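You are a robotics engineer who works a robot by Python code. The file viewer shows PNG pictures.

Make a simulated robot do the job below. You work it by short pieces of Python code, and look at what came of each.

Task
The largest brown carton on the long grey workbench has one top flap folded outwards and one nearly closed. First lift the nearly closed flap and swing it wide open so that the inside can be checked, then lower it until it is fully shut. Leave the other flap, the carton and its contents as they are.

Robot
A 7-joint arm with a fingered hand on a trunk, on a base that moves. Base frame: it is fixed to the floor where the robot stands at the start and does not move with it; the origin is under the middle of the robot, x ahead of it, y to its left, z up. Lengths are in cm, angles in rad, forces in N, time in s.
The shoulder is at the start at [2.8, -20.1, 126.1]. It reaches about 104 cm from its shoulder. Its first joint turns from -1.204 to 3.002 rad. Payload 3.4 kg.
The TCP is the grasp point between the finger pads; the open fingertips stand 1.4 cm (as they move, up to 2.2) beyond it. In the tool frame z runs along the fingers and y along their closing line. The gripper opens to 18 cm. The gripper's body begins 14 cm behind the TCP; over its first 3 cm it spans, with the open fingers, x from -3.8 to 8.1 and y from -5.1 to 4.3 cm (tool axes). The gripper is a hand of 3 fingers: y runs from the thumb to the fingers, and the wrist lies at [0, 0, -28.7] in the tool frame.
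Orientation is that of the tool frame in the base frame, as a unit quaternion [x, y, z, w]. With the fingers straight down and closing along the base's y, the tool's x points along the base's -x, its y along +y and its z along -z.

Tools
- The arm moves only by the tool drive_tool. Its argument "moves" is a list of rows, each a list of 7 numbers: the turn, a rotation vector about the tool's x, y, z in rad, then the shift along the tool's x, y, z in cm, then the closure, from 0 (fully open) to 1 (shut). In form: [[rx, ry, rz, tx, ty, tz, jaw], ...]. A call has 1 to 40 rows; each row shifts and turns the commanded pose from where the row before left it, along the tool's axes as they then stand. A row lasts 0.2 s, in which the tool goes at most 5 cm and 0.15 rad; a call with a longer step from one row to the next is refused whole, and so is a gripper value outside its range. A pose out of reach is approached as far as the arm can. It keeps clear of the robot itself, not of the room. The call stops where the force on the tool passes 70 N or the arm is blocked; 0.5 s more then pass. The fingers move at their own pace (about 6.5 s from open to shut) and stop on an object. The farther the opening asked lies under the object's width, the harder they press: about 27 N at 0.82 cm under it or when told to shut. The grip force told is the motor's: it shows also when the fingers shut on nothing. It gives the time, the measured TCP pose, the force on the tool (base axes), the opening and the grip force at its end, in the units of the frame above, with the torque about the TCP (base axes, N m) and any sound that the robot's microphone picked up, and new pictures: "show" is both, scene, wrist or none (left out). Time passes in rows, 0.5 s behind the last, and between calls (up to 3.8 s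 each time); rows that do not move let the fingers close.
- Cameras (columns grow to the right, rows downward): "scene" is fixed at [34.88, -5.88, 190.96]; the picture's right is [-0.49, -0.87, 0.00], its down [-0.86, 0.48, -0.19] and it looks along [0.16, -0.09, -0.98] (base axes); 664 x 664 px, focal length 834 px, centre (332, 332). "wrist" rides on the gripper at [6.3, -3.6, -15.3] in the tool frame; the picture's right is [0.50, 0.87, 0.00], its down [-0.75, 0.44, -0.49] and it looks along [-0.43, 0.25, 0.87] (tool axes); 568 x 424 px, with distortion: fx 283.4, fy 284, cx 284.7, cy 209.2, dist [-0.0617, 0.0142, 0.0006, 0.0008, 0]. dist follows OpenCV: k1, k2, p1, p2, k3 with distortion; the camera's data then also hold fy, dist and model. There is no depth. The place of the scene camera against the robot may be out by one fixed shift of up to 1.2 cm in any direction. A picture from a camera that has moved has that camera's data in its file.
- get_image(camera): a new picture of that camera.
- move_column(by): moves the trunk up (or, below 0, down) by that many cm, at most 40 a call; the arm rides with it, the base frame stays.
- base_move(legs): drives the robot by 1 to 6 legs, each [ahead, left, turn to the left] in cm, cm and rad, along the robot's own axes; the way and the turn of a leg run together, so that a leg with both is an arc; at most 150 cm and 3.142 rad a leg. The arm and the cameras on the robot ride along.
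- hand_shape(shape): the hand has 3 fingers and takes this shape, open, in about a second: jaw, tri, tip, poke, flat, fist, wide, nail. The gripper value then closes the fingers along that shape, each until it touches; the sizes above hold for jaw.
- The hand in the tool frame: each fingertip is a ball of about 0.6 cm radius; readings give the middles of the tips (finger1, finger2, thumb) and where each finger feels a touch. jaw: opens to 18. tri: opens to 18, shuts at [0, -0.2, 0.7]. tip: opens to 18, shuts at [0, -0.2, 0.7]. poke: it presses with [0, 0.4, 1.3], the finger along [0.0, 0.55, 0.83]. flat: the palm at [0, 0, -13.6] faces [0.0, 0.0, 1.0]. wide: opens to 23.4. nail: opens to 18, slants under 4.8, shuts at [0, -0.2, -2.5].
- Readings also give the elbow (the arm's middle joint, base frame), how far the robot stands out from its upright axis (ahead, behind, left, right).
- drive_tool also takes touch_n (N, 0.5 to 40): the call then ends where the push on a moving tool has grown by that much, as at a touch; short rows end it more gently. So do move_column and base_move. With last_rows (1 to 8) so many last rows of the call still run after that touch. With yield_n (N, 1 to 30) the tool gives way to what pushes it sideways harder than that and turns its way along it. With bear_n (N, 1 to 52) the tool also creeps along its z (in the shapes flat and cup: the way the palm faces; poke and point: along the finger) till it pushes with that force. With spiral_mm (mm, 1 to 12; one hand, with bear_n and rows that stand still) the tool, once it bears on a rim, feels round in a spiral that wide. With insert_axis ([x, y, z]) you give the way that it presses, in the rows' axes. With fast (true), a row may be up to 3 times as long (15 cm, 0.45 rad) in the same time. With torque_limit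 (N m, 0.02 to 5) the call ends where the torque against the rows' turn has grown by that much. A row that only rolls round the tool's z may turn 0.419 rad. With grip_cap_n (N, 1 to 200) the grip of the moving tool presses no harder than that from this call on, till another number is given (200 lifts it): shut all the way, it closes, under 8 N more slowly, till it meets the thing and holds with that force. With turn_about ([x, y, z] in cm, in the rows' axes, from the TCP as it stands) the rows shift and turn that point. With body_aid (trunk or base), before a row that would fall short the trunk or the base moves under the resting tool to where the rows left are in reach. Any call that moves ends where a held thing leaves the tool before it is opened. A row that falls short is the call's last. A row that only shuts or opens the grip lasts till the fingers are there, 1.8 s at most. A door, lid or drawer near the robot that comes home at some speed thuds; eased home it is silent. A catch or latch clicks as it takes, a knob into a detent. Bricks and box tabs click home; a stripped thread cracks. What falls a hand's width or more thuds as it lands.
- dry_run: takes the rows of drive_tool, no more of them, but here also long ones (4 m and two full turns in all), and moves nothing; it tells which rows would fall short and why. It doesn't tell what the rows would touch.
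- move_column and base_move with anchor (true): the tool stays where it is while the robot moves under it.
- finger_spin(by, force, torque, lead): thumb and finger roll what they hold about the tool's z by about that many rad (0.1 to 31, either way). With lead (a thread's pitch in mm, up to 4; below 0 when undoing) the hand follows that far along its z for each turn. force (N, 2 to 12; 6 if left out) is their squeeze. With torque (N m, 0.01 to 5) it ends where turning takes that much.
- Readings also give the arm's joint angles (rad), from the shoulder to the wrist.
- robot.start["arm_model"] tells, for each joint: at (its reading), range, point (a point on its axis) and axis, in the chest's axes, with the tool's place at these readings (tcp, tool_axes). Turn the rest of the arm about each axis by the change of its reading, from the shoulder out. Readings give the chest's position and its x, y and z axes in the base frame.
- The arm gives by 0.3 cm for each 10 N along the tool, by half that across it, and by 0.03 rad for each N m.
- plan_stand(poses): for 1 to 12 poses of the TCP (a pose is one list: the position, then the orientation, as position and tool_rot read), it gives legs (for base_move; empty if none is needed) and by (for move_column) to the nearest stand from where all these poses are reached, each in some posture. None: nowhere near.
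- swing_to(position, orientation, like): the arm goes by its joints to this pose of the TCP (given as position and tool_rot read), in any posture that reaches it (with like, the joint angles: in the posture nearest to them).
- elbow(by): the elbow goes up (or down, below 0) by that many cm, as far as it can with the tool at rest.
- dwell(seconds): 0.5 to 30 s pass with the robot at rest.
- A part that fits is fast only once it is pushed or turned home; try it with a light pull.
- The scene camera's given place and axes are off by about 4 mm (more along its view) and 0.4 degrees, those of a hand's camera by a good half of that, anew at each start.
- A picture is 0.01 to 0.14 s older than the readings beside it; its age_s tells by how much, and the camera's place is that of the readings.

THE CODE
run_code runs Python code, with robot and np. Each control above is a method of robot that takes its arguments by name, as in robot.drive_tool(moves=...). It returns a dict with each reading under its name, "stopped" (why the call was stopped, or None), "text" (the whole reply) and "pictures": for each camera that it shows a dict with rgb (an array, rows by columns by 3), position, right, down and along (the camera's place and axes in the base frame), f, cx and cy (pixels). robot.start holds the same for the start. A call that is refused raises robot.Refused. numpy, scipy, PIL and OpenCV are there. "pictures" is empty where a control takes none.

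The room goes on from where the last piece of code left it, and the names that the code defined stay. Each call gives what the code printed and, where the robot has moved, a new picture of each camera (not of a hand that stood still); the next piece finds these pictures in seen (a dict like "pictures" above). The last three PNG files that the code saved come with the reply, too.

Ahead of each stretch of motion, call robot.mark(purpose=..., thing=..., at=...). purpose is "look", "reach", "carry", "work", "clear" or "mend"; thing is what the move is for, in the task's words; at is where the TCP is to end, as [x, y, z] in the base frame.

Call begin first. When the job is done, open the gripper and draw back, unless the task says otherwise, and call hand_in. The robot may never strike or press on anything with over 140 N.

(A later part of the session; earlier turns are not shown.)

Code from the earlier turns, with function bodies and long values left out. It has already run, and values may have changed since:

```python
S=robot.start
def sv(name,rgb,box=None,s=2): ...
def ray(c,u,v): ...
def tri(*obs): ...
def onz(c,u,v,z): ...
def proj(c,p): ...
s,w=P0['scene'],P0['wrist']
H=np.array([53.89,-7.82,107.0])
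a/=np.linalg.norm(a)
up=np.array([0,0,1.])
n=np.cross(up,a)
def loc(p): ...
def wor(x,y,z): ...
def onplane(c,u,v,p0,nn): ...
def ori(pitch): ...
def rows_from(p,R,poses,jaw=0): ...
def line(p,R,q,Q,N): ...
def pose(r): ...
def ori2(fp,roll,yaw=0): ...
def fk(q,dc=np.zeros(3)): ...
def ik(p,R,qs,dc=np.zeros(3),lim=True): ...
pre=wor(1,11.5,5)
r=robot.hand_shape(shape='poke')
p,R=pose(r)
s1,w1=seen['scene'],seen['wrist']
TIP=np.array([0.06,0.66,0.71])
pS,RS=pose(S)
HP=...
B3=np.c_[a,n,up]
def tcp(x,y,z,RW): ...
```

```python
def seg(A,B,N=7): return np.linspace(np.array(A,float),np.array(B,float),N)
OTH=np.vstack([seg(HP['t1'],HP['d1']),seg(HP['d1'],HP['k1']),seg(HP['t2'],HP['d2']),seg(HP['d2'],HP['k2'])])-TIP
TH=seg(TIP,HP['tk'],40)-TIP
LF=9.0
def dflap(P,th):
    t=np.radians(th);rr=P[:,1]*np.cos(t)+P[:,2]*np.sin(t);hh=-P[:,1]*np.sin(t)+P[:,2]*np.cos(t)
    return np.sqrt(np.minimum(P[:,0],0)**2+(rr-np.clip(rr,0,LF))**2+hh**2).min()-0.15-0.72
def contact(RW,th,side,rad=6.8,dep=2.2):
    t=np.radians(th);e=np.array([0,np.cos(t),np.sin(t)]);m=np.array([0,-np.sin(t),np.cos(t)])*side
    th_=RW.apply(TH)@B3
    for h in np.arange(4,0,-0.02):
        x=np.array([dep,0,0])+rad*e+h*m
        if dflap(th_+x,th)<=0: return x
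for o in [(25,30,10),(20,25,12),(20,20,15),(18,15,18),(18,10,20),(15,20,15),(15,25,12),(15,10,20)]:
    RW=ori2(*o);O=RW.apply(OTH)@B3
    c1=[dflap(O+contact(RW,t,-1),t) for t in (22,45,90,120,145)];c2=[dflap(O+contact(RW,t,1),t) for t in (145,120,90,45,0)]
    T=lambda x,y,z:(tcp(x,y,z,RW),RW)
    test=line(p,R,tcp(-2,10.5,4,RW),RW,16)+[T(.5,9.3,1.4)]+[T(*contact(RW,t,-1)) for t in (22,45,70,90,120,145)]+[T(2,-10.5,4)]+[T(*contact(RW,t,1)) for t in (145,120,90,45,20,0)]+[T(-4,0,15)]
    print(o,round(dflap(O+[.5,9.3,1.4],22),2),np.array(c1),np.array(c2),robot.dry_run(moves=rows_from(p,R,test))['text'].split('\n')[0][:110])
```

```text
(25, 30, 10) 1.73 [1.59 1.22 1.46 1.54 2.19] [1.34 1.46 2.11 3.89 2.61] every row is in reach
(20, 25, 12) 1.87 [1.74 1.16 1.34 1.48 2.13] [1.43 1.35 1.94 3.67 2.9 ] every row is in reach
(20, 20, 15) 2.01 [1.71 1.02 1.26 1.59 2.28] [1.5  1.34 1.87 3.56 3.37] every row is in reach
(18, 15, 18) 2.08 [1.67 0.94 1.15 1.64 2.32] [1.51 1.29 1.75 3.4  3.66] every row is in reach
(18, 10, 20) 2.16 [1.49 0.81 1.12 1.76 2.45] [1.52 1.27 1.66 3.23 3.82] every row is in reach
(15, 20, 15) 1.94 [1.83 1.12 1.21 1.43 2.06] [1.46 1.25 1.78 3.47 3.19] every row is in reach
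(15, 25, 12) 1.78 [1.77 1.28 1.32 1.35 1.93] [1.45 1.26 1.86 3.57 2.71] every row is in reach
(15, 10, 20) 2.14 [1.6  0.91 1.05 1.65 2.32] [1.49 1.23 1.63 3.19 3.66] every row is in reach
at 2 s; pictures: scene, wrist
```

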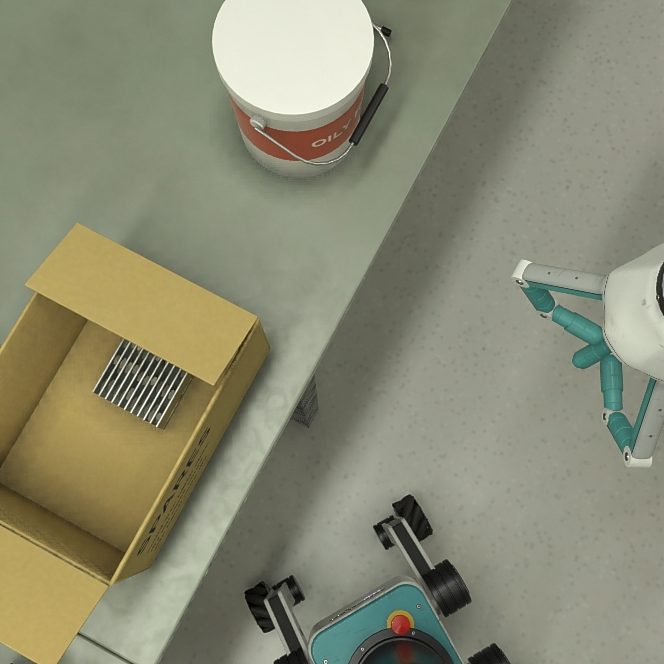

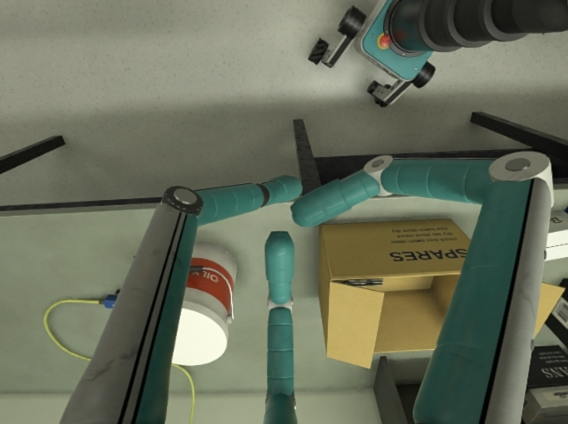

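```python
RW=ori2(20,25,12)
T=lambda x,y,z:(tcp(x,y,z,RW),RW)
goal=tcp(-2.8,8.3,3.0,RW)
rows=rows_from(p,R,line(p,R,goal,RW,16))
d=robot.dry_run(moves=rows);print(d['text'],np.linalg.norm(np.array(rows)[:,:3],axis=1).max())
if 'every row' in d['text']:
    robot.mark(purpose='reach',thing='nearly closed flap of the largest brown carton',at=goal.tolist())
    r=robot.drive_tool(moves=rows);print(r['text'])
    p,R=pose(r);print(loc(p+R.apply(r['fingertips'][2])),(R.inv()*RW).magnitude())
```

```text
every row is in reach
fingertips at the last pose, as now bent (base frame): [[45.0, -4.3, 114.7], [46.3, -6.2, 113.6], [47.0, -2.2, 110.2]] 0.1183966762326782
t: 6.0
position: [46.27, -3.03, 110.5]
tool_rot: [0.479, 0.805, 0.348, -0.039]
wrist_force: [-0.1, -0.7, -0.5]
moment: [-0.02, 0.04, -0.01]
gripper_width: 0.0
gripper_force: 0.1
shape: poke
fingertips: [[1.3, 0.83, -4.6], [-1.44, 0.78, -4.59], [-0.01, 0.04, 0.7]]
joint angles: [-0.478, 2.426, 0.302, 2.257, -0.363, 0.243, 2.833]
elbow: [20.0, -44.52, 150.81]
joints allow a turn about the tool's z of: [1.222, -6.283]
trunk travel left (down, up): [-36.7, 17.5]
robot x, y, heading: [0.13, -0.26, 0.004]
stands out: [52.5, 26.9, 25.2, 53.7]
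chest position: [1.01, -0.59, 126.07]
chest axes: [[0.9996, 0.0002, -0.0295], [0.0, 1.0, 0.0043], [0.0295, -0.0043, 0.9996]]
[-3.41  8.38  2.99] 0.004061814840235048
at 6 s; pictures: scene, wrist
```

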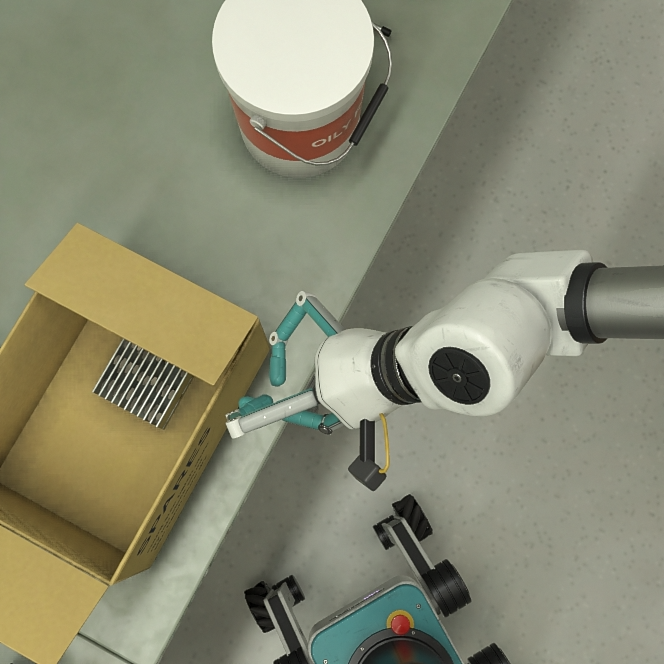

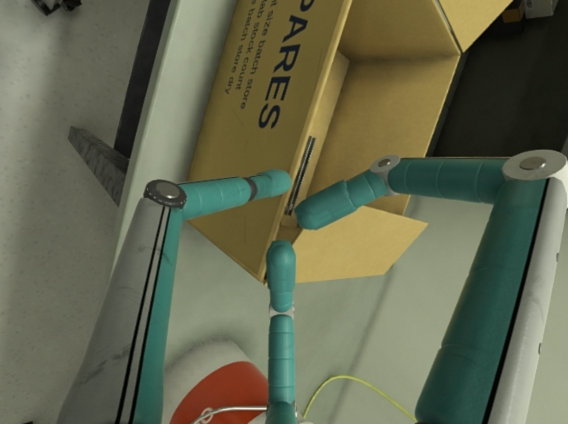

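```python
s2,w2=seen['scene'],seen['wrist']
for nm,x in [('hn',(0,0,0)),('hf',(21.5,0,.2)),('fn',(0,8.35,3.3)),('ff',(21.5,8.35,3.3)),('rim7',(-.2,7,0)),('rim15',(-.2,15,0)),('fl',(21.5,30,0))]: print(nm,proj(w2,wor(*x)),(proj(w2,wor(*x))-[230,120])*5)
sv('w.png',w2['rgb'],(230,120,450,320),5)
sv('s.png',s['rgb'],(190,295,290,415),9)
sv('w0.png',w['rgb'],(310,260,410,380),9)
```

```text
hn [260.07 284.4 ] [150.37 822.02]
hf [381.7 275.5] [758.52 777.48]
fn [323.52 197.52] [467.62 387.58]
ff [426.78 225.22] [983.89 526.11]
rim7 [284.49 202.05] [272.45 410.23]
rim15 [317.14  99.96] [ 435.7  -100.21]
fl [460.41  54.15] [1152.03 -329.24]
at 6 s; pictures: w.png, s.png, w0.png
```

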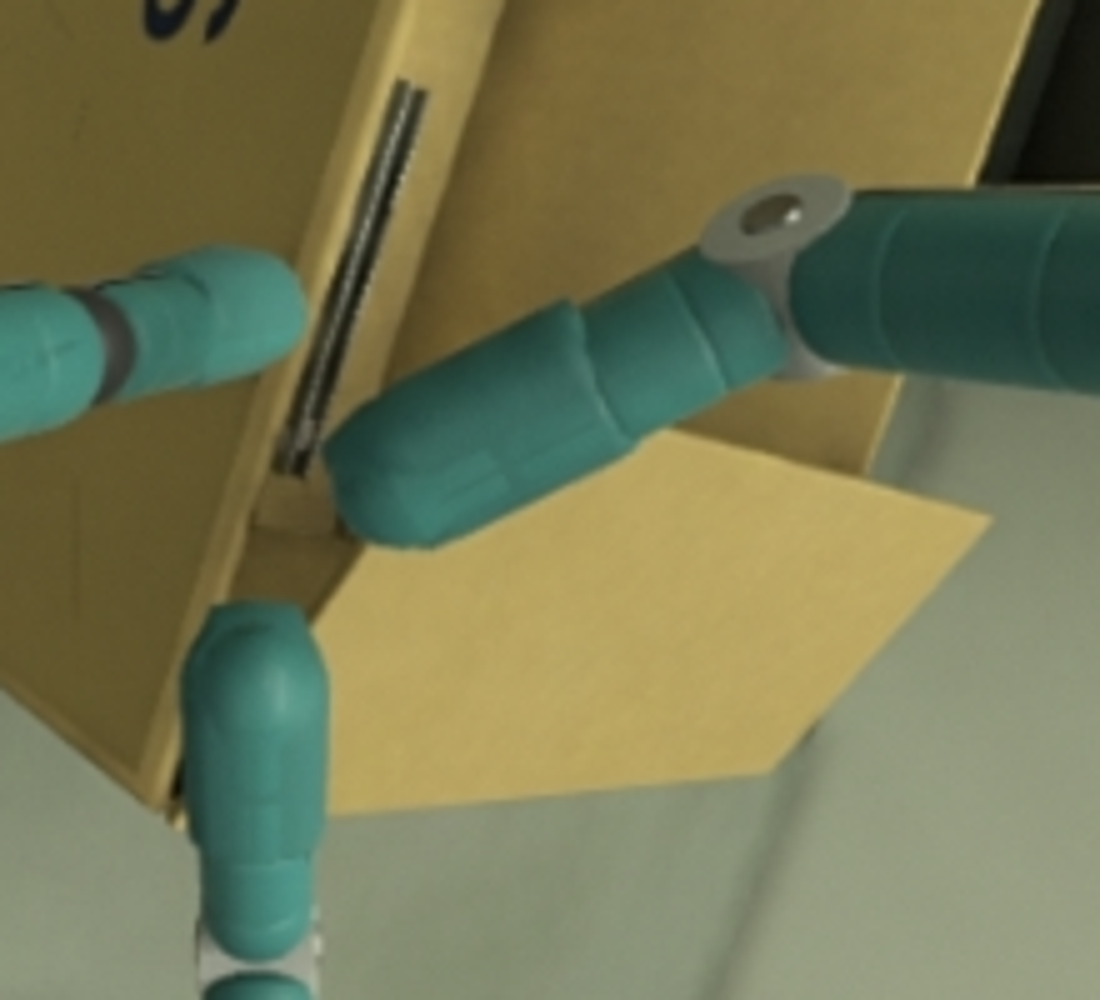

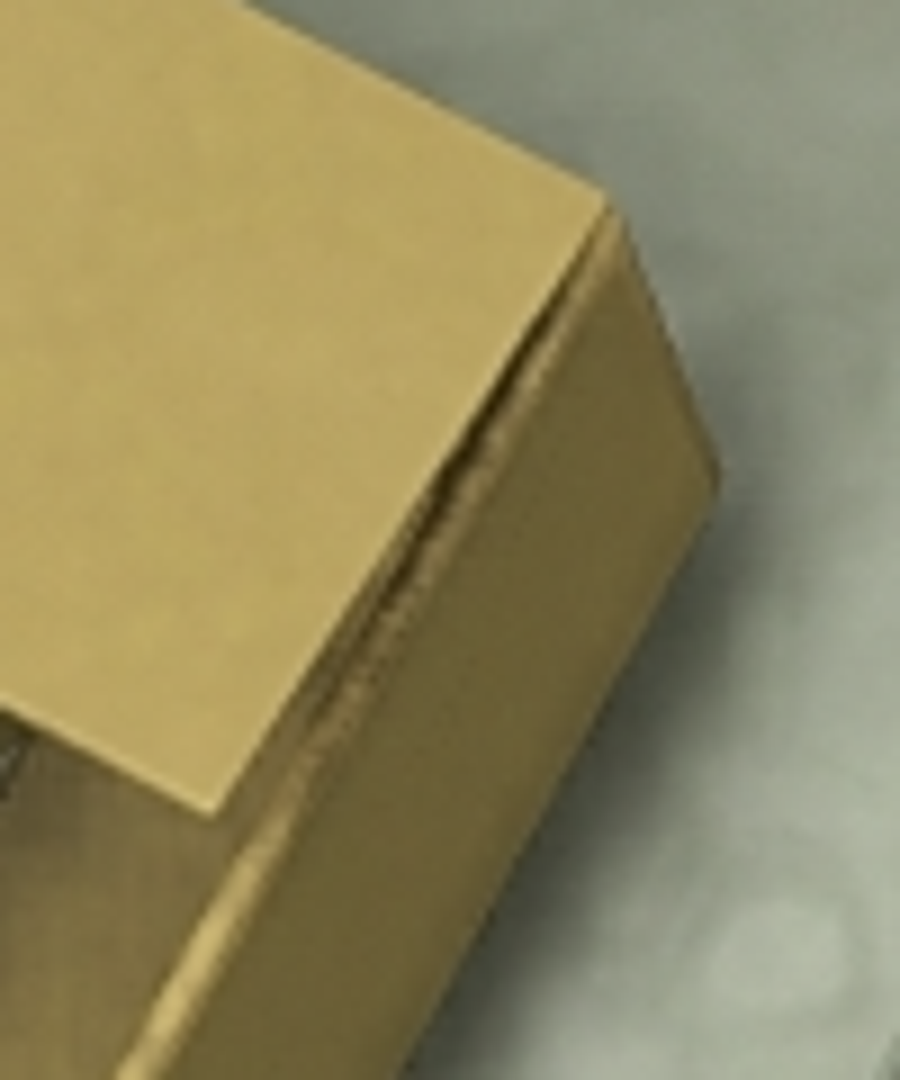

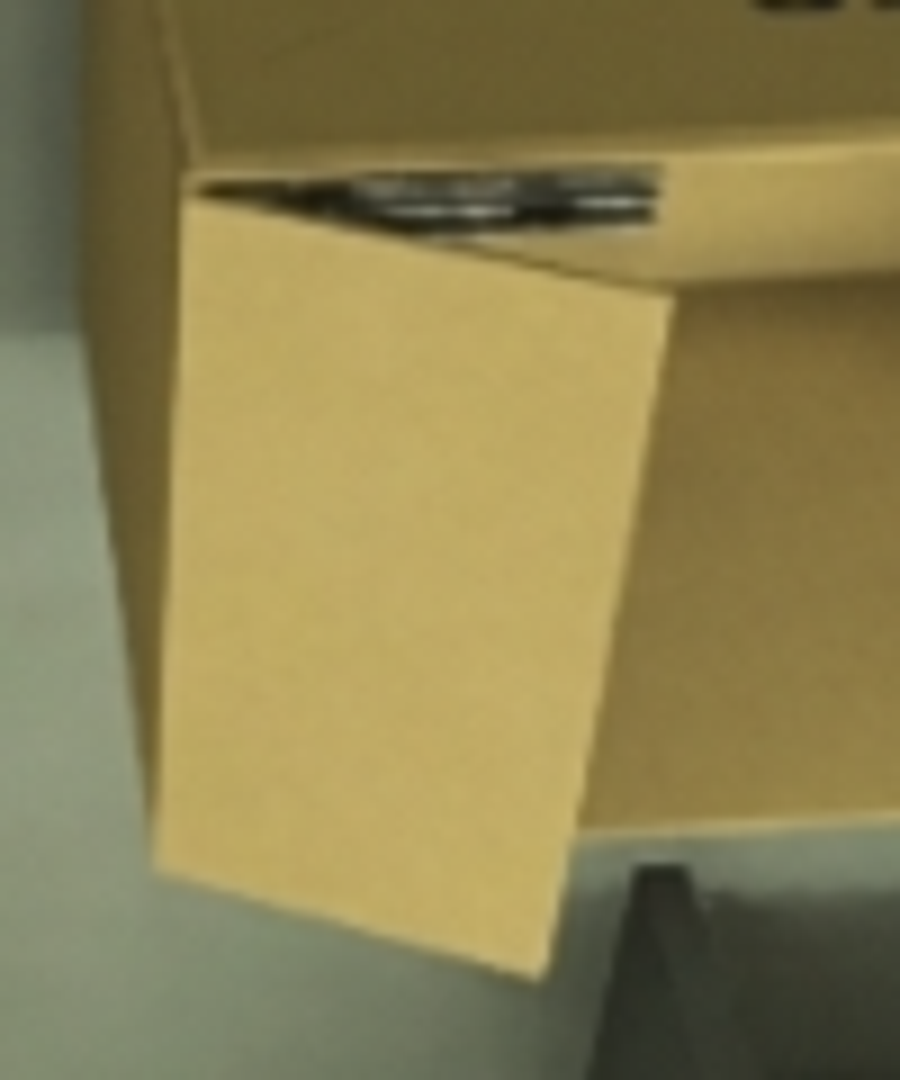

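```python
for nm,A,B,C in [('hn',(257.6,316.7),(330.6,281.7),(264.4,285.2)),('rimc',(259.1,318),(330.5,278.5),(259,281)),('hf',(77.7,222.7),(327.1,356.6),(384.8,274.2)),('ff',(25.3,284.7),(370.3,369.2),(428.8,223.4))]:
    x,e=tri((s,*A),(w,*B),(w2,*C));x2,e2=tri((w,*B),(w2,*C));x3,e3=tri((s,*A),(w2,*C));print(nm,loc(x),e,loc(x2),e2,loc(x3),e3)
print(loc(tri((s,213.7,386),(w,384.8,293))[0]))
for uv in [(278,420),(250,420),(350,100),(385,100)]:
    print(loc(onplane(w2,230+uv[0]/5,120+uv[1]/5,H,a)))
TIP=np.array(r['fingertips'][2]);print(proj(w2,p+R.apply(TIP)),(proj(w2,p+R.apply(TIP))-[230,120])*5)
for f in r['fingertips']: print((proj(s2,p+R.apply(f))-[200,280])*6)
sv('s.png',s2['rgb'],(200,280,360,450),6)
```

```text
hn [0.04 0.02 0.32] [0.17, 0.2, 0.14] [ 0.48 -0.11 -0.04] [0.05, 0.05] [-0.11  0.2   0.58] [0.04, 0.04]
rimc [-0.05  0.04 -0.33] [0.13, 0.15, 0.16] [ 0.34 -0.05 -0.66] [0.06, 0.06] [-0.18  0.19 -0.09] [0.08, 0.08]
hf [21.48  0.11  0.43] [0.12, 0.28, 0.26] [22.43  0.02 -0.01] [0.18, 0.18] [21.3   0.29  0.61] [0.11, 0.11]
ff [21.42  8.45  3.47] [0.14, 0.29, 0.19] [22.61  8.54  2.99] [0.13, 0.13] [21.28  8.59  3.53] [0.05, 0.05]
[-0.08  8.39  3.44]
[ 0.    6.86 -0.02]
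[ 0.    6.68 -0.61]
[ 0.   11.9  -0.65]
[-0.   11.99  0.07]
[286.55 186.8 ] [282.74 334.02]
[391.28 710.22]
[468.5  573.09]
[264.83 720.99]
at 6 s; pictures: s.png
```

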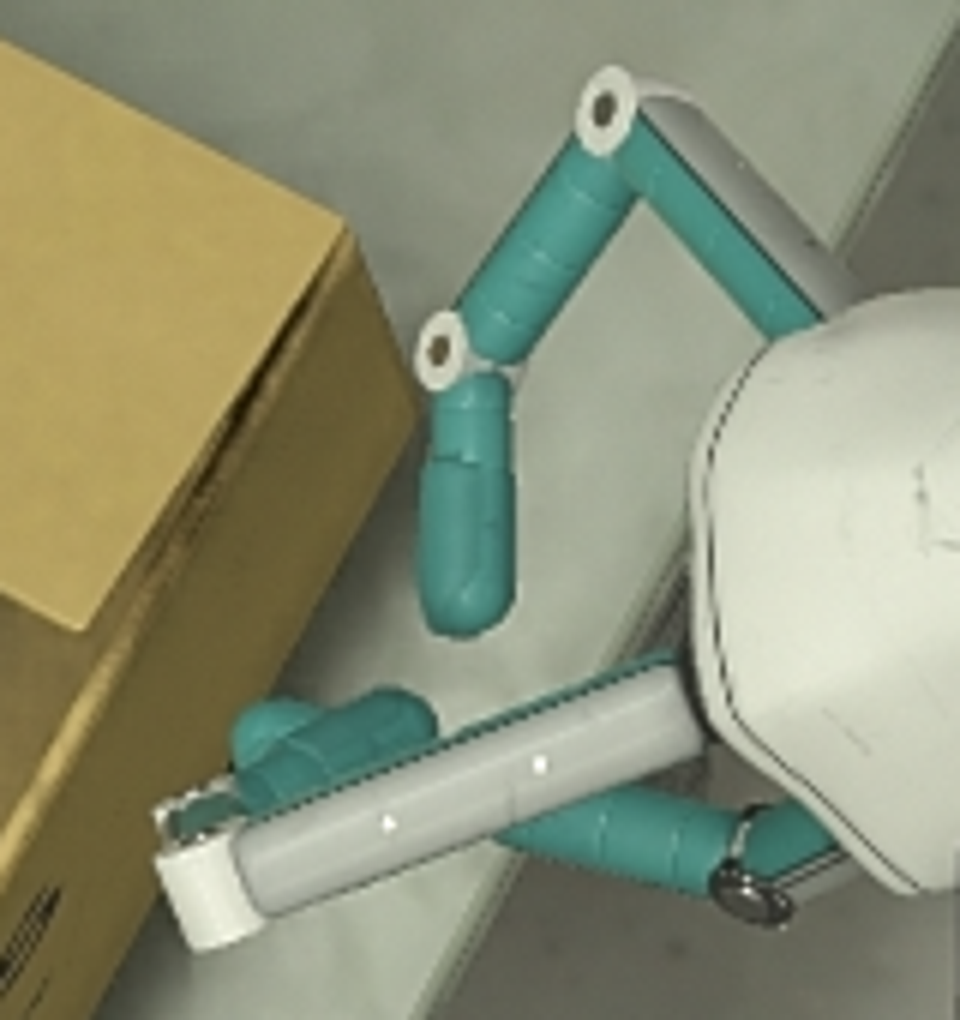

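```python
H=wor(0.2,0.05,0.1)   # hinge axis, near end of flap
def tipnow(r):
    p,R=pose(r);return loc(p+R.apply(r['fingertips'][2]))
from scipy.interpolate import CubicSpline
def spline(pts,N,ease=True):
    pts=np.array(pts,float);u=np.r_[0,np.cumsum(np.linalg.norm(np.diff(pts,axis=0),axis=1))];cs=CubicSpline(u,pts,bc_type='natural')
    t=np.arange(1,N+1)/N
    if ease: t=0.5*t+0.5*t*t*(3-2*t)
    return cs(t*u[-1])
def go(pts,purpose,**k):
    global r,p,R
    p,R=pose(r);ps=[T(*x) for x in pts];rows=rows_from(p,R,ps)
    d=robot.dry_run(moves=rows)
    if 'every row' not in d['text']: print(d['text']);return
    robot.mark(purpose=purpose,thing='nearly closed flap of the largest brown carton',at=ps[-1][0].tolist())
    r=robot.drive_tool(moves=rows,**k);p,R=pose(r);print(r['text']);print('tip',tipnow(r),'stopped',r['stopped'])
pts=spline([tipnow(r),(0,7.8,1.2),(2.3,7.8,0.5)],14);print(pts)
go(pts,'reach',touch_n=3)
```

```text
[[-3.36  8.28  2.76]
 [-3.05  8.22  2.6 ]
 [-2.67  8.15  2.4 ]
 [-2.24  8.07  2.18]
 [-1.77  7.99  1.95]
 [-1.27  7.92  1.72]
 [-0.75  7.86  1.49]
 [-0.22  7.81  1.28]
 [ 0.3   7.79  1.09]
 [ 0.8   7.78  0.93]
 [ 1.27  7.78  0.79]
 [ 1.68  7.79  0.67]
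 [ 2.03  7.79  0.57]
 [ 2.3   7.8   0.5 ]]
t: 9.8
position: [51.6, -0.19, 107.88]
tool_rot: [0.483, 0.803, 0.348, -0.037]
wrist_force: [0.1, 0.5, 0.3]
moment: [0.04, 0.01, 0.0]
gripper_width: 0.0
gripper_force: 0.1
shape: poke
fingertips: [[1.3, 0.83, -4.6], [-1.44, 0.78, -4.59], [0.08, -0.01, 0.76]]
joint angles: [-0.66, 2.512, 0.412, 2.115, -0.293, 0.209, 2.789]
elbow: [25.39, -41.85, 148.58]
joints allow a turn about the tool's z of: [0.698, -6.283]
trunk travel left (down, up): [-36.7, 17.5]
robot x, y, heading: [0.13, -0.26, 0.004]
stands out: [57.7, 26.9, 25.2, 50.6]
chest position: [1.06, -0.56, 126.07]
chest axes: [[0.9996, 0.0001, -0.0299], [0.0, 1.0, 0.0041], [0.0299, -0.0041, 0.9995]]
tip [2.4  7.95 0.23] stopped None
at 10 s; pictures: scene, wrist
```

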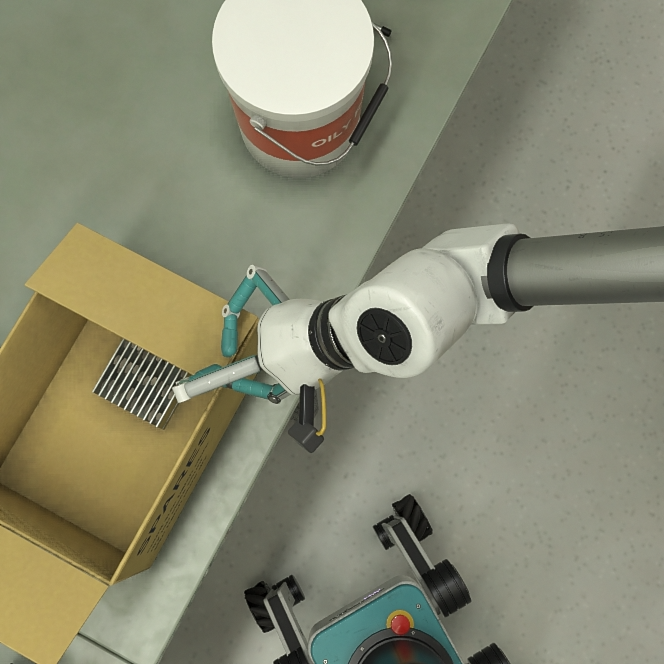

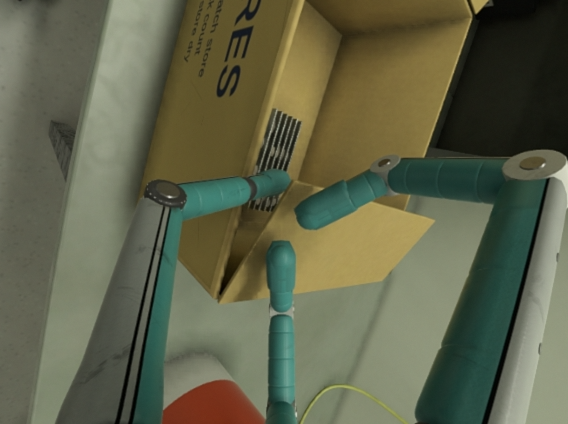

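```python
s3,w3=seen['scene'],seen['wrist']
print('fn',loc(tri((s,213.7,386),(w,384.8,293),(w3,295,180))[0]))
TH=seg(TIP,[0,-4.8,-6.6],40)-TIP
arc=[contact(RW,t,-1,rad=7.0,dep=2.3) for t in (25,35,45,55,65,75,85,95)]
pts=spline([tipnow(r)]+arc,20);print(pts[::3])
go(pts,'work',touch_n=5)
```

```text
fn [-0.3   8.32  3.49]
[[2.37 7.73 0.45]
 [2.29 7.04 1.55]
 [2.3  6.51 3.22]
 [2.3  5.38 4.83]
 [2.3  3.86 6.07]
 [2.3  2.26 6.79]
 [2.3  0.97 7.04]]
t: 14.9
position: [55.25, -6.16, 114.8]
tool_rot: [0.479, 0.805, 0.348, -0.04]
wrist_force: [0.5, 0.9, -0.6]
moment: [-0.02, -0.07, -0.02]
gripper_width: 0.0
gripper_force: 0.1
shape: poke
fingertips: [[1.3, 0.83, -4.6], [-1.44, 0.78, -4.59], [-0.03, 0.03, 0.74]]
touch: [-, -, [-0.5, -1.47, -1.73]]
joint angles: [-0.541, 2.421, 0.384, 1.957, -0.26, 0.503, 2.726]
elbow: [21.09, -44.68, 149.6]
joints allow a turn about the tool's z of: [0.698, -6.283]
trunk travel left (down, up): [-36.7, 17.5]
robot x, y, heading: [0.13, -0.26, 0.004]
stands out: [61.6, 26.9, 25.2, 53.8]
chest position: [1.05, -0.59, 126.04]
chest axes: [[0.9996, 0.0001, -0.03], [0.0, 1.0, 0.0043], [0.03, -0.0043, 0.9995]]
tip [2.27 0.85 7.15] stopped None
at 15 s; pictures: scene, wrist
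```

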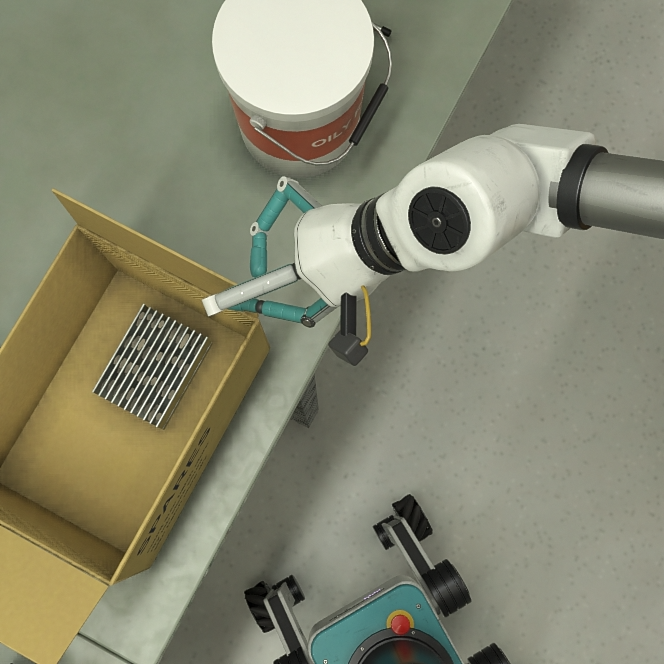

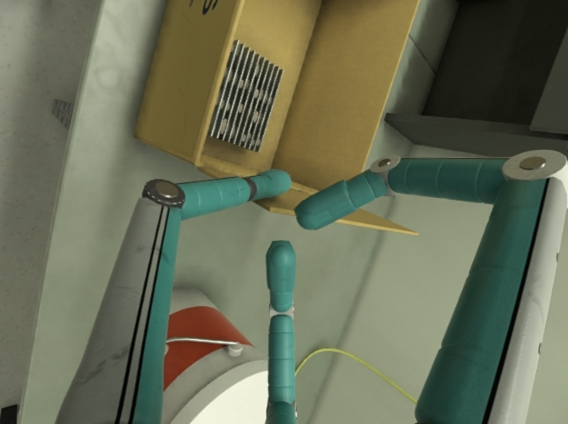

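```python
def ang(su,wu):
    x,e=tri((seen['scene'],*su),(seen['wrist'],*wu));l=loc(x);print('far corner',l,e,'angle',np.degrees(np.arctan2(l[2],l[1])),'r',np.hypot(l[1],l[2]))
ang((52.5,189.5),(419,234))
arc=[contact(RW,t,-1,rad=rad,dep=2.3) for t,rad in ((105,6.9),(115,6.8),(125,6.7),(135,6.6),(145,6.6))]
pts=spline([tipnow(r)]+arc,14);print(pts[::3])
go(pts,'work',touch_n=3)
```

```text
far corner [21.02 -0.32  9.34] [0.02, 0.02] angle 91.94079000895726 r 9.344483176693398
[[ 2.28  0.57  7.12]
 [ 2.3  -0.72  6.95]
 [ 2.3  -2.32  6.43]
 [ 2.3  -3.74  5.54]
 [ 2.3  -4.71  4.68]]
t: 18.3
position: [58.46, -11.12, 112.06]
tool_rot: [0.479, 0.805, 0.348, -0.04]
wrist_force: [0.0, 0.3, 0.2]
moment: [0.01, 0.02, -0.02]
gripper_width: 0.0
gripper_force: 0.1
shape: poke
fingertips: [[1.3, 0.83, -4.6], [-1.44, 0.78, -4.59], [0.05, -0.01, 0.8]]
touch: [-, -, [-0.37, 0.01, 1.57]]
joint angles: [-0.621, 2.36, 0.365, 1.85, -0.255, 0.564, 2.606]
elbow: [22.29, -46.23, 146.86]
joints allow a turn about the tool's z of: [0.873, -6.109]
trunk travel left (down, up): [-36.7, 17.5]
robot x, y, heading: [0.13, -0.26, 0.004]
stands out: [64.7, 26.8, 25.2, 55.7]
chest position: [1.15, -0.68, 125.99]
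chest axes: [[0.9995, 0.0001, -0.0302], [0.0, 1.0, 0.0046], [0.0302, -0.0046, 0.9995]]
tip [ 2.29 -4.96  4.37] stopped None
at 18 s; pictures: scene, wrist
```

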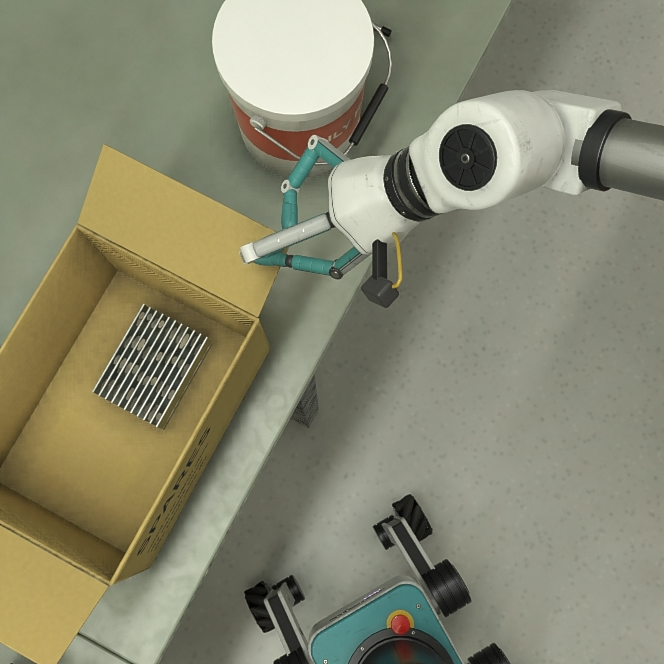

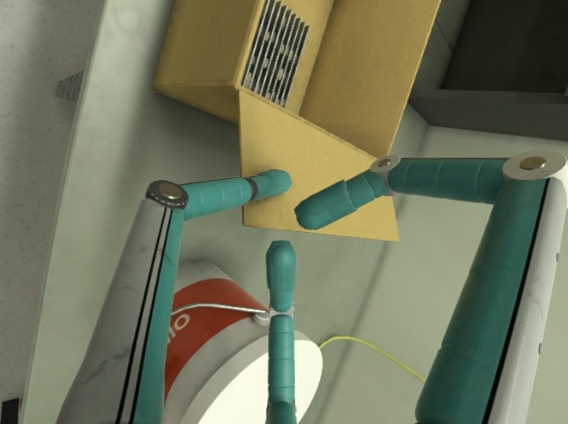

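```python
s5,w5=seen['scene'],seen['wrist']
ang((104.5,145),(399.5,241))
print('near corner',loc(onplane(w5,243,225,H-0.3*a,a)),'hinge',loc(onplane(w5,239,89,H-0.3*a,a)))
LF=9.3
O=RW.apply(OTH+np.array([0.06,0.66,0.71])-TIP)@B3;Th=RW.apply(TH)@B3
c=contact(RW,152,1,rad=7.2,dep=2.0);print(c)
way=[tipnow(r),(1.7,-6.2,6.3),(1.2,-8.6,6.8),(1.2,-10.1,4.6),(1.6,-9.0,2.2),(2.0,-7.3,1.2)]
pts=spline(way,14)
for x in pts: print(x,round(dflap(Th+x+[.3,0,0],145),2),round(dflap(O+x+[.3,0,0],145),2))
sv('w.png',w5['rgb'],(140,40,440,300),3.5);sv('s.png',s5['rgb'],(50,120,370,350),3)
```

```text
far corner [21.12 -7.62  4.69] [0.07, 0.07] angle 148.42476811282378 r 8.948863536983051
near corner [-0.3  -7.83  4.87] hinge [-0.3  -0.27  0.42]
[ 2.   -6.99  2.2 ]
[ 2.16 -5.17  4.85] 0.13 2.46
[ 1.99 -5.48  5.44] 0.44 3.11
[ 1.78 -5.96  6.08] 0.69 3.86
[ 1.56 -6.7   6.62] 0.71 4.65
[ 1.34 -7.7   6.91] 0.71 5.38
[ 1.18 -8.74  6.74] 0.93 5.65
[ 1.13 -9.58  6.01] 1.21 5.29
[  1.17 -10.05   4.95] 1.59 4.63
[  1.28 -10.03   3.86] 1.96 3.71
[ 1.43 -9.62  2.92] 2.08 2.69
[ 1.6  -9.01  2.21] 2.1 1.76
[ 1.76 -8.36  1.74] 2.08 0.98
[ 1.89 -7.77  1.42] 1.97 0.39
[ 2.  -7.3  1.2] 1.87 -0.09
at 18 s; pictures: w.png, s.png
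```

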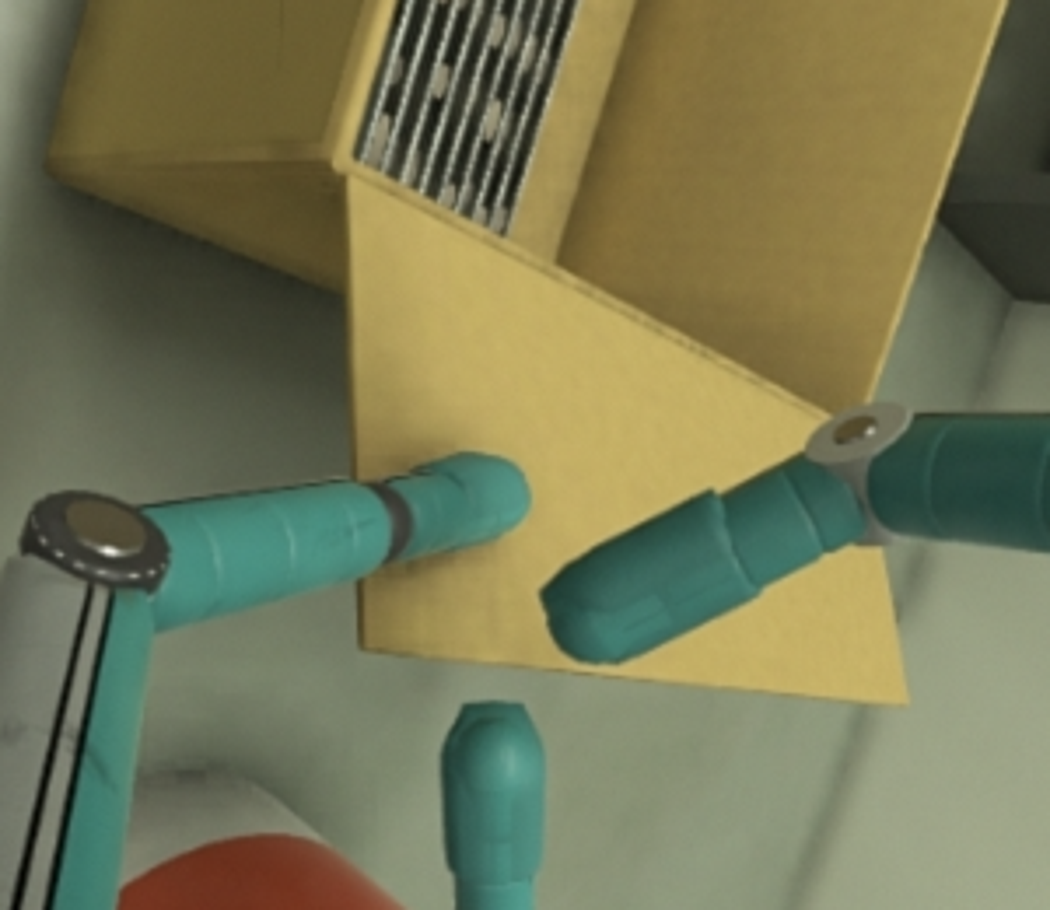

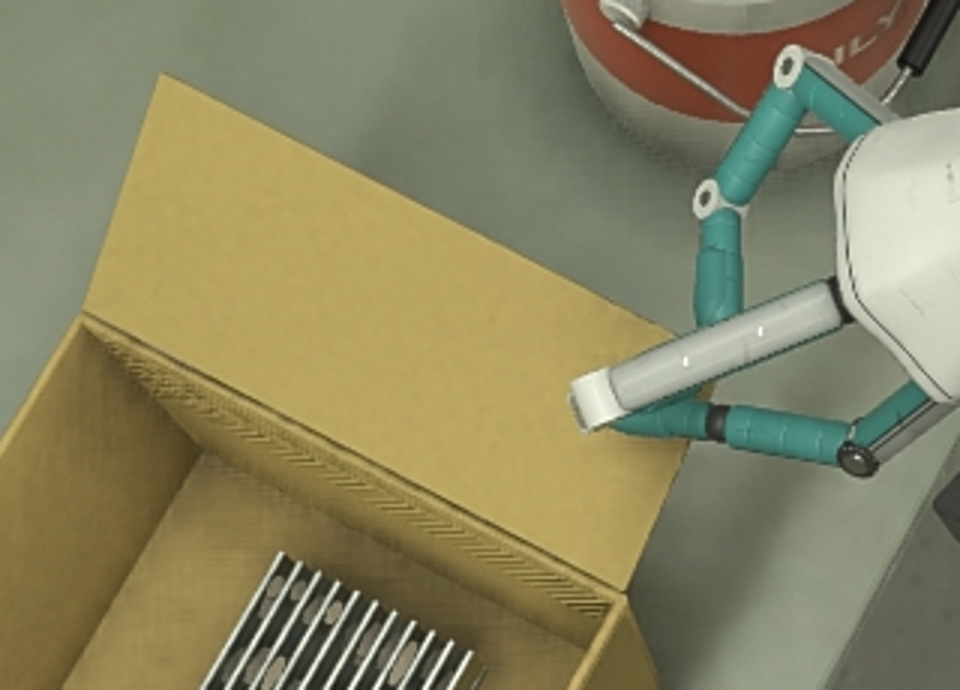

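```python
way=[tipnow(r),(1.6,-6.2,6.1),(0.9,-8.6,6.5),(0.7,-10.0,4.5),(1.1,-8.9,2.7),(1.7,-7.2,2.3)]
pts=spline(way,18)
print(np.array([[dflap(Th+x+[.3,0,0],148),dflap(O+x+[.3,0,0],148)] for x in pts]).T)
go(pts,'reach',touch_n=3)
```

```text
[[0.39 0.6  0.81 0.98 1.03 0.92 0.85 0.86 0.93 1.09 1.27 1.39 1.38 1.28
  1.14 0.95 0.74 0.56]
 [2.65 3.06 3.53 4.04 4.56 5.07 5.5  5.73 5.51 5.11 4.56 3.85 3.11 2.46
  1.94 1.59 1.39 1.3 ]]
t: 23.5
position: [59.05, -13.17, 109.72]
tool_rot: [0.484, 0.803, 0.344, -0.038]
wrist_force: [-0.2, 0.2, 0.7]
moment: [0.01, 0.0, -0.01]
gripper_width: 0.0
gripper_force: 0.0
shape: poke
fingertips: [[1.3, 0.83, -4.6], [-1.44, 0.78, -4.59], [-0.02, 0.03, 0.68]]
joint angles: [-0.656, 2.33, 0.347, 1.824, -0.267, 0.567, 2.567]
elbow: [22.53, -47.0, 145.34]
joints allow a turn about the tool's z of: [0.873, -5.934]
trunk travel left (down, up): [-36.7, 17.5]
robot x, y, heading: [0.13, -0.26, 0.004]
stands out: [65.3, 26.8, 25.2, 56.5]
chest position: [1.16, -0.7, 126.01]
chest axes: [[0.9995, 0.0001, -0.0301], [0.0, 1.0, 0.0048], [0.0301, -0.0048, 0.9995]]
tip [ 1.65 -7.13  2.11] stopped None
at 24 s; pictures: scene, wrist
```

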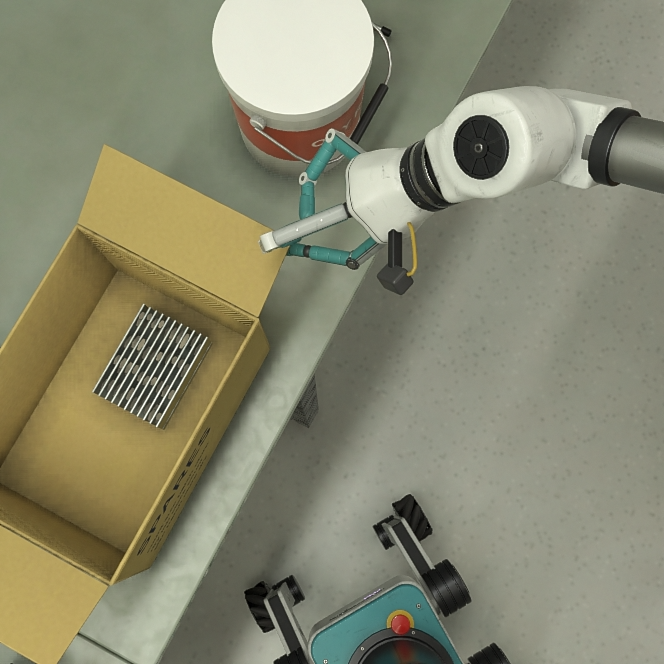

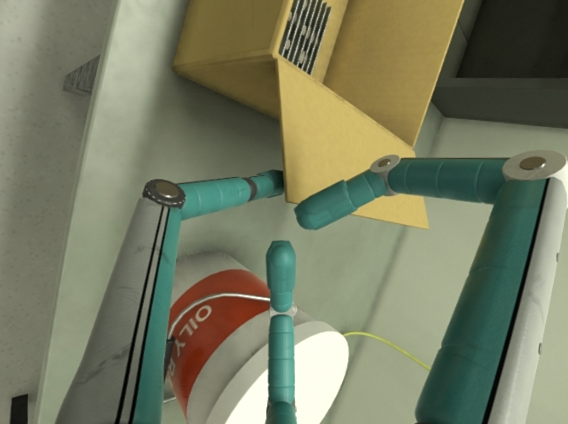

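```python
arc=[contact(RW,t,1,rad=rad,dep=dep) for t,rad,dep in ((140,6.8,1.9),(125,6.5,2.0),(110,6.5,2.1),(95,6.5,2.2),(80,6.6,2.3),(65,6.8,2.3),(50,7,2.3),(35,7.1,2.3),(20,7.2,2.3),(6,7.2,2.3))]
pts=spline([tipnow(r)]+arc,38);print(pts[::4],pts[-1])
go(pts,'work',touch_n=4)
```

```text
[[ 1.69 -6.97  2.31]
 [ 1.88 -6.09  3.34]
 [ 1.99 -4.75  4.57]
 [ 2.1  -3.02  5.82]
 [ 2.24 -0.81  6.53]
 [ 2.31  1.57  6.61]
 [ 2.3   3.8   5.94]
 [ 2.3   5.48  4.62]
 [ 2.3   6.53  3.15]
 [ 2.3   7.    1.86]] [2.3  7.07 1.61]
t: 32.1
position: [52.01, -1.09, 109.54]
tool_rot: [0.48, 0.804, 0.348, -0.039]
wrist_force: [1.3, 1.0, 0.6]
moment: [-0.01, -0.01, -0.01]
gripper_width: 0.0
gripper_force: 0.0
shape: poke
fingertips: [[1.3, 0.83, -4.6], [-1.44, 0.78, -4.59], [-0.02, 0.03, 0.68]]
touch: [-, -, [-0.43, -0.14, 1.55]]
joint angles: [-0.627, 2.501, 0.401, 2.101, -0.248, 0.264, 2.745]
elbow: [24.51, -42.02, 149.51]
joints allow a turn about the tool's z of: [0.698, -6.283]
trunk travel left (down, up): [-36.7, 17.5]
robot x, y, heading: [0.13, -0.26, 0.004]
stands out: [58.2, 26.9, 25.2, 51.1]
chest position: [1.19, -0.4, 126.11]
chest axes: [[0.9996, 0.0001, -0.0298], [0.0, 1.0, 0.0042], [0.0298, -0.0042, 0.9995]]
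tip [2.25 6.85 1.93] stopped None
at 32 s; pictures: scene, wrist
```

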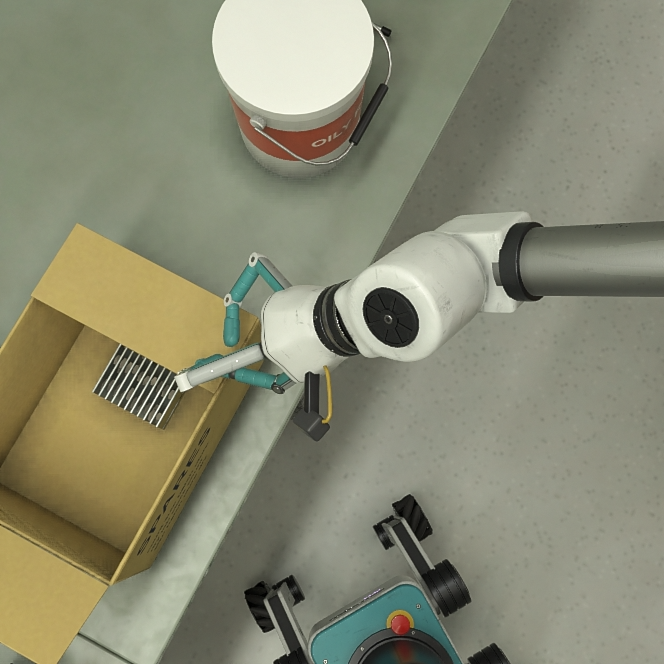

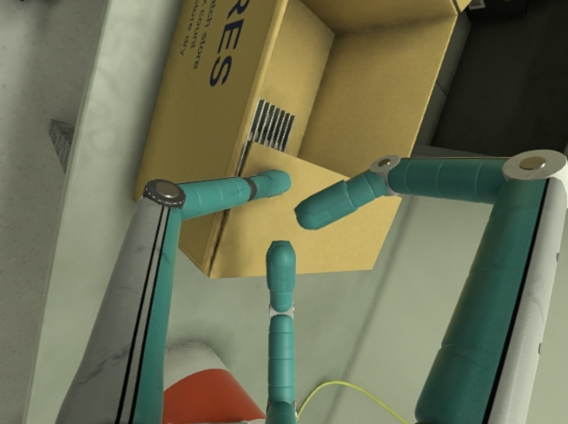

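```python
s6,w6=seen['scene'],seen['wrist']
sv('w.png',w6['rgb'],(180,110,320,300),6);sv('s.png',s6['rgb'],(0,200,300,420),3.5)
A=loc(onplane(w6,253,141,H-0.2*a,a));B=loc(onplane(w6,211,278,H-0.2*a,a));print(A,B,np.degrees(np.arctan2(A[2]-B[2],A[1]-B[1])))
```

```text
[-0.2   8.91  1.03] [-0.2   0.35  0.83] 1.372552893930607
at 32 s; pictures: w.png, s.png
```

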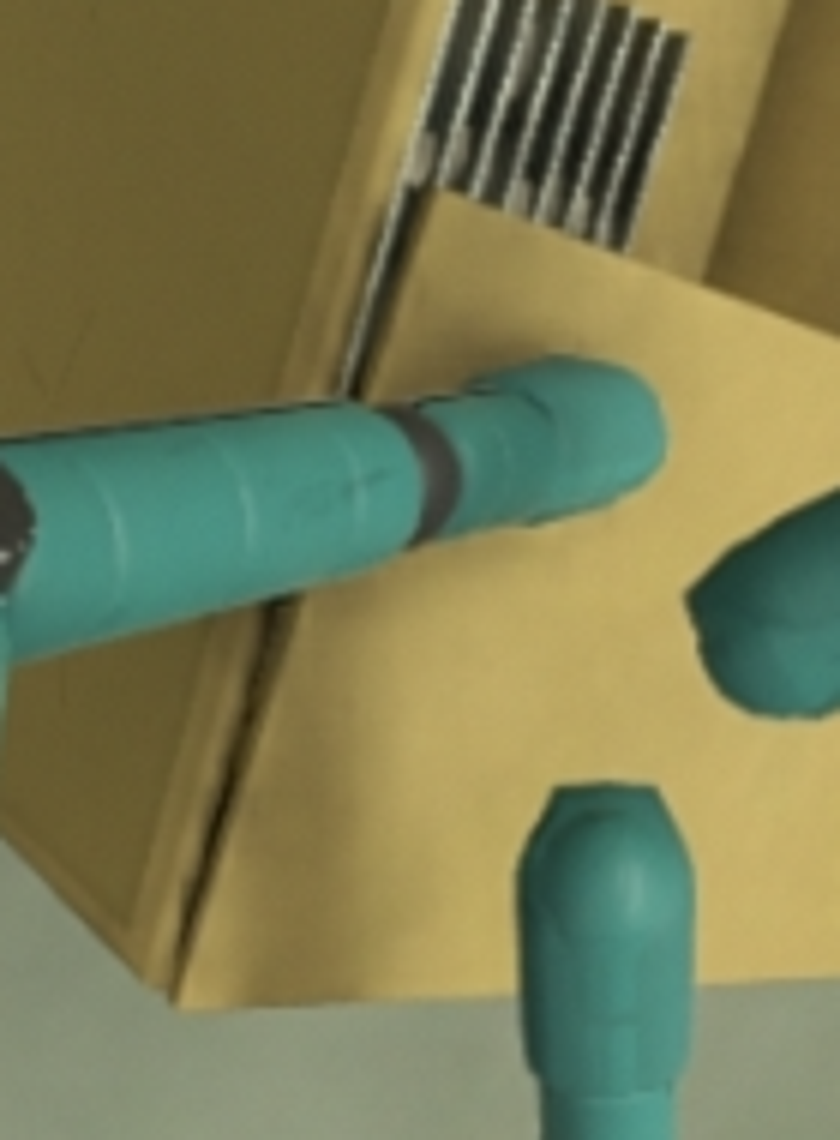

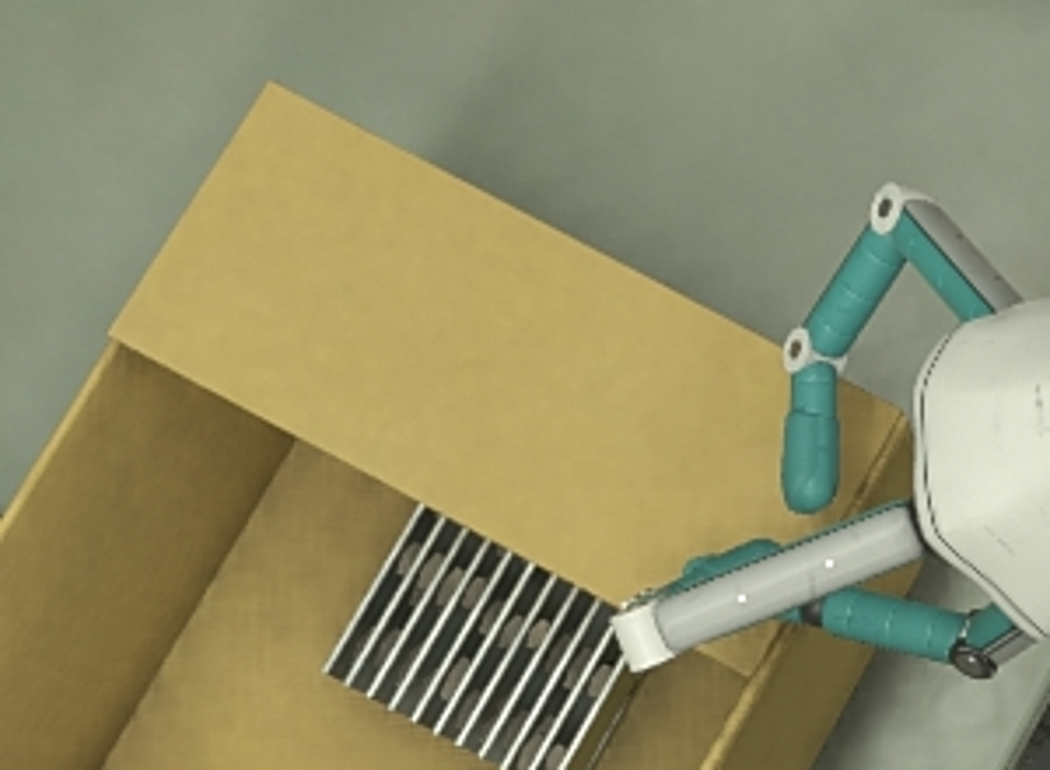

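```python
for uv in [(440,190),(178,1010),(392,0),(140,985),(450,0),(178,925)]: print(uv,loc(onplane(w6,180+uv[0]/6,110+uv[1]/6,H-0.2*a,a)))
t0=tipnow(r)
pts=[t0+np.array([0,0.1,-0.8])*k/8 for k in range(1,9)]
go(pts,'work',touch_n=2.5)
```

```text
(440, 190) [-0.2   8.88  1.08]
(178, 1010) [-0.2   0.26  0.7 ]
(392, 0) [-0.2  10.62 -0.65]
(140, 985) [-0.2   0.14 -0.1 ]
(450, 0) [-0.2  10.67  0.34]
(178, 925) [-0.2   1.01  0.28]
t: 34.1
position: [52.04, -0.98, 109.04]
tool_rot: [0.48, 0.804, 0.349, -0.041]
wrist_force: [0.5, 1.0, 2.4]
moment: [0.02, 0.0, 0.0]
gripper_width: 0.0
gripper_force: 0.1
shape: poke
fingertips: [[1.3, 0.83, -4.6], [-1.44, 0.78, -4.59], [0.02, 0.15, 0.68]]
touch: [-, -, [-0.39, 0.03, 1.35]]
joint angles: [-0.637, 2.501, 0.401, 2.101, -0.246, 0.251, 2.738]
elbow: [24.26, -42.23, 149.22]
joints allow a turn about the tool's z of: [0.698, -6.283]
trunk travel left (down, up): [-36.8, 17.5]
robot x, y, heading: [0.12, -0.26, 0.004]
stands out: [58.2, 26.9, 25.2, 51.0]
chest position: [1.16, -0.39, 126.12]
chest axes: [[0.9996, 0.0002, -0.0296], [0.0, 1.0, 0.004], [0.0296, -0.004, 0.9996]]
heard: thud
stopped in row 8: the force on the tool changed by as much as was asked; the commanded pose now lies on the row's line, as far along as the tool got
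tip [2.43 6.94 1.51] stopped stopped in row 8: the force on the tool changed by as much as was asked; the commanded pose now lies on the row's line, as far along as the tool got
at 34 s; pictures: scene, wrist
```

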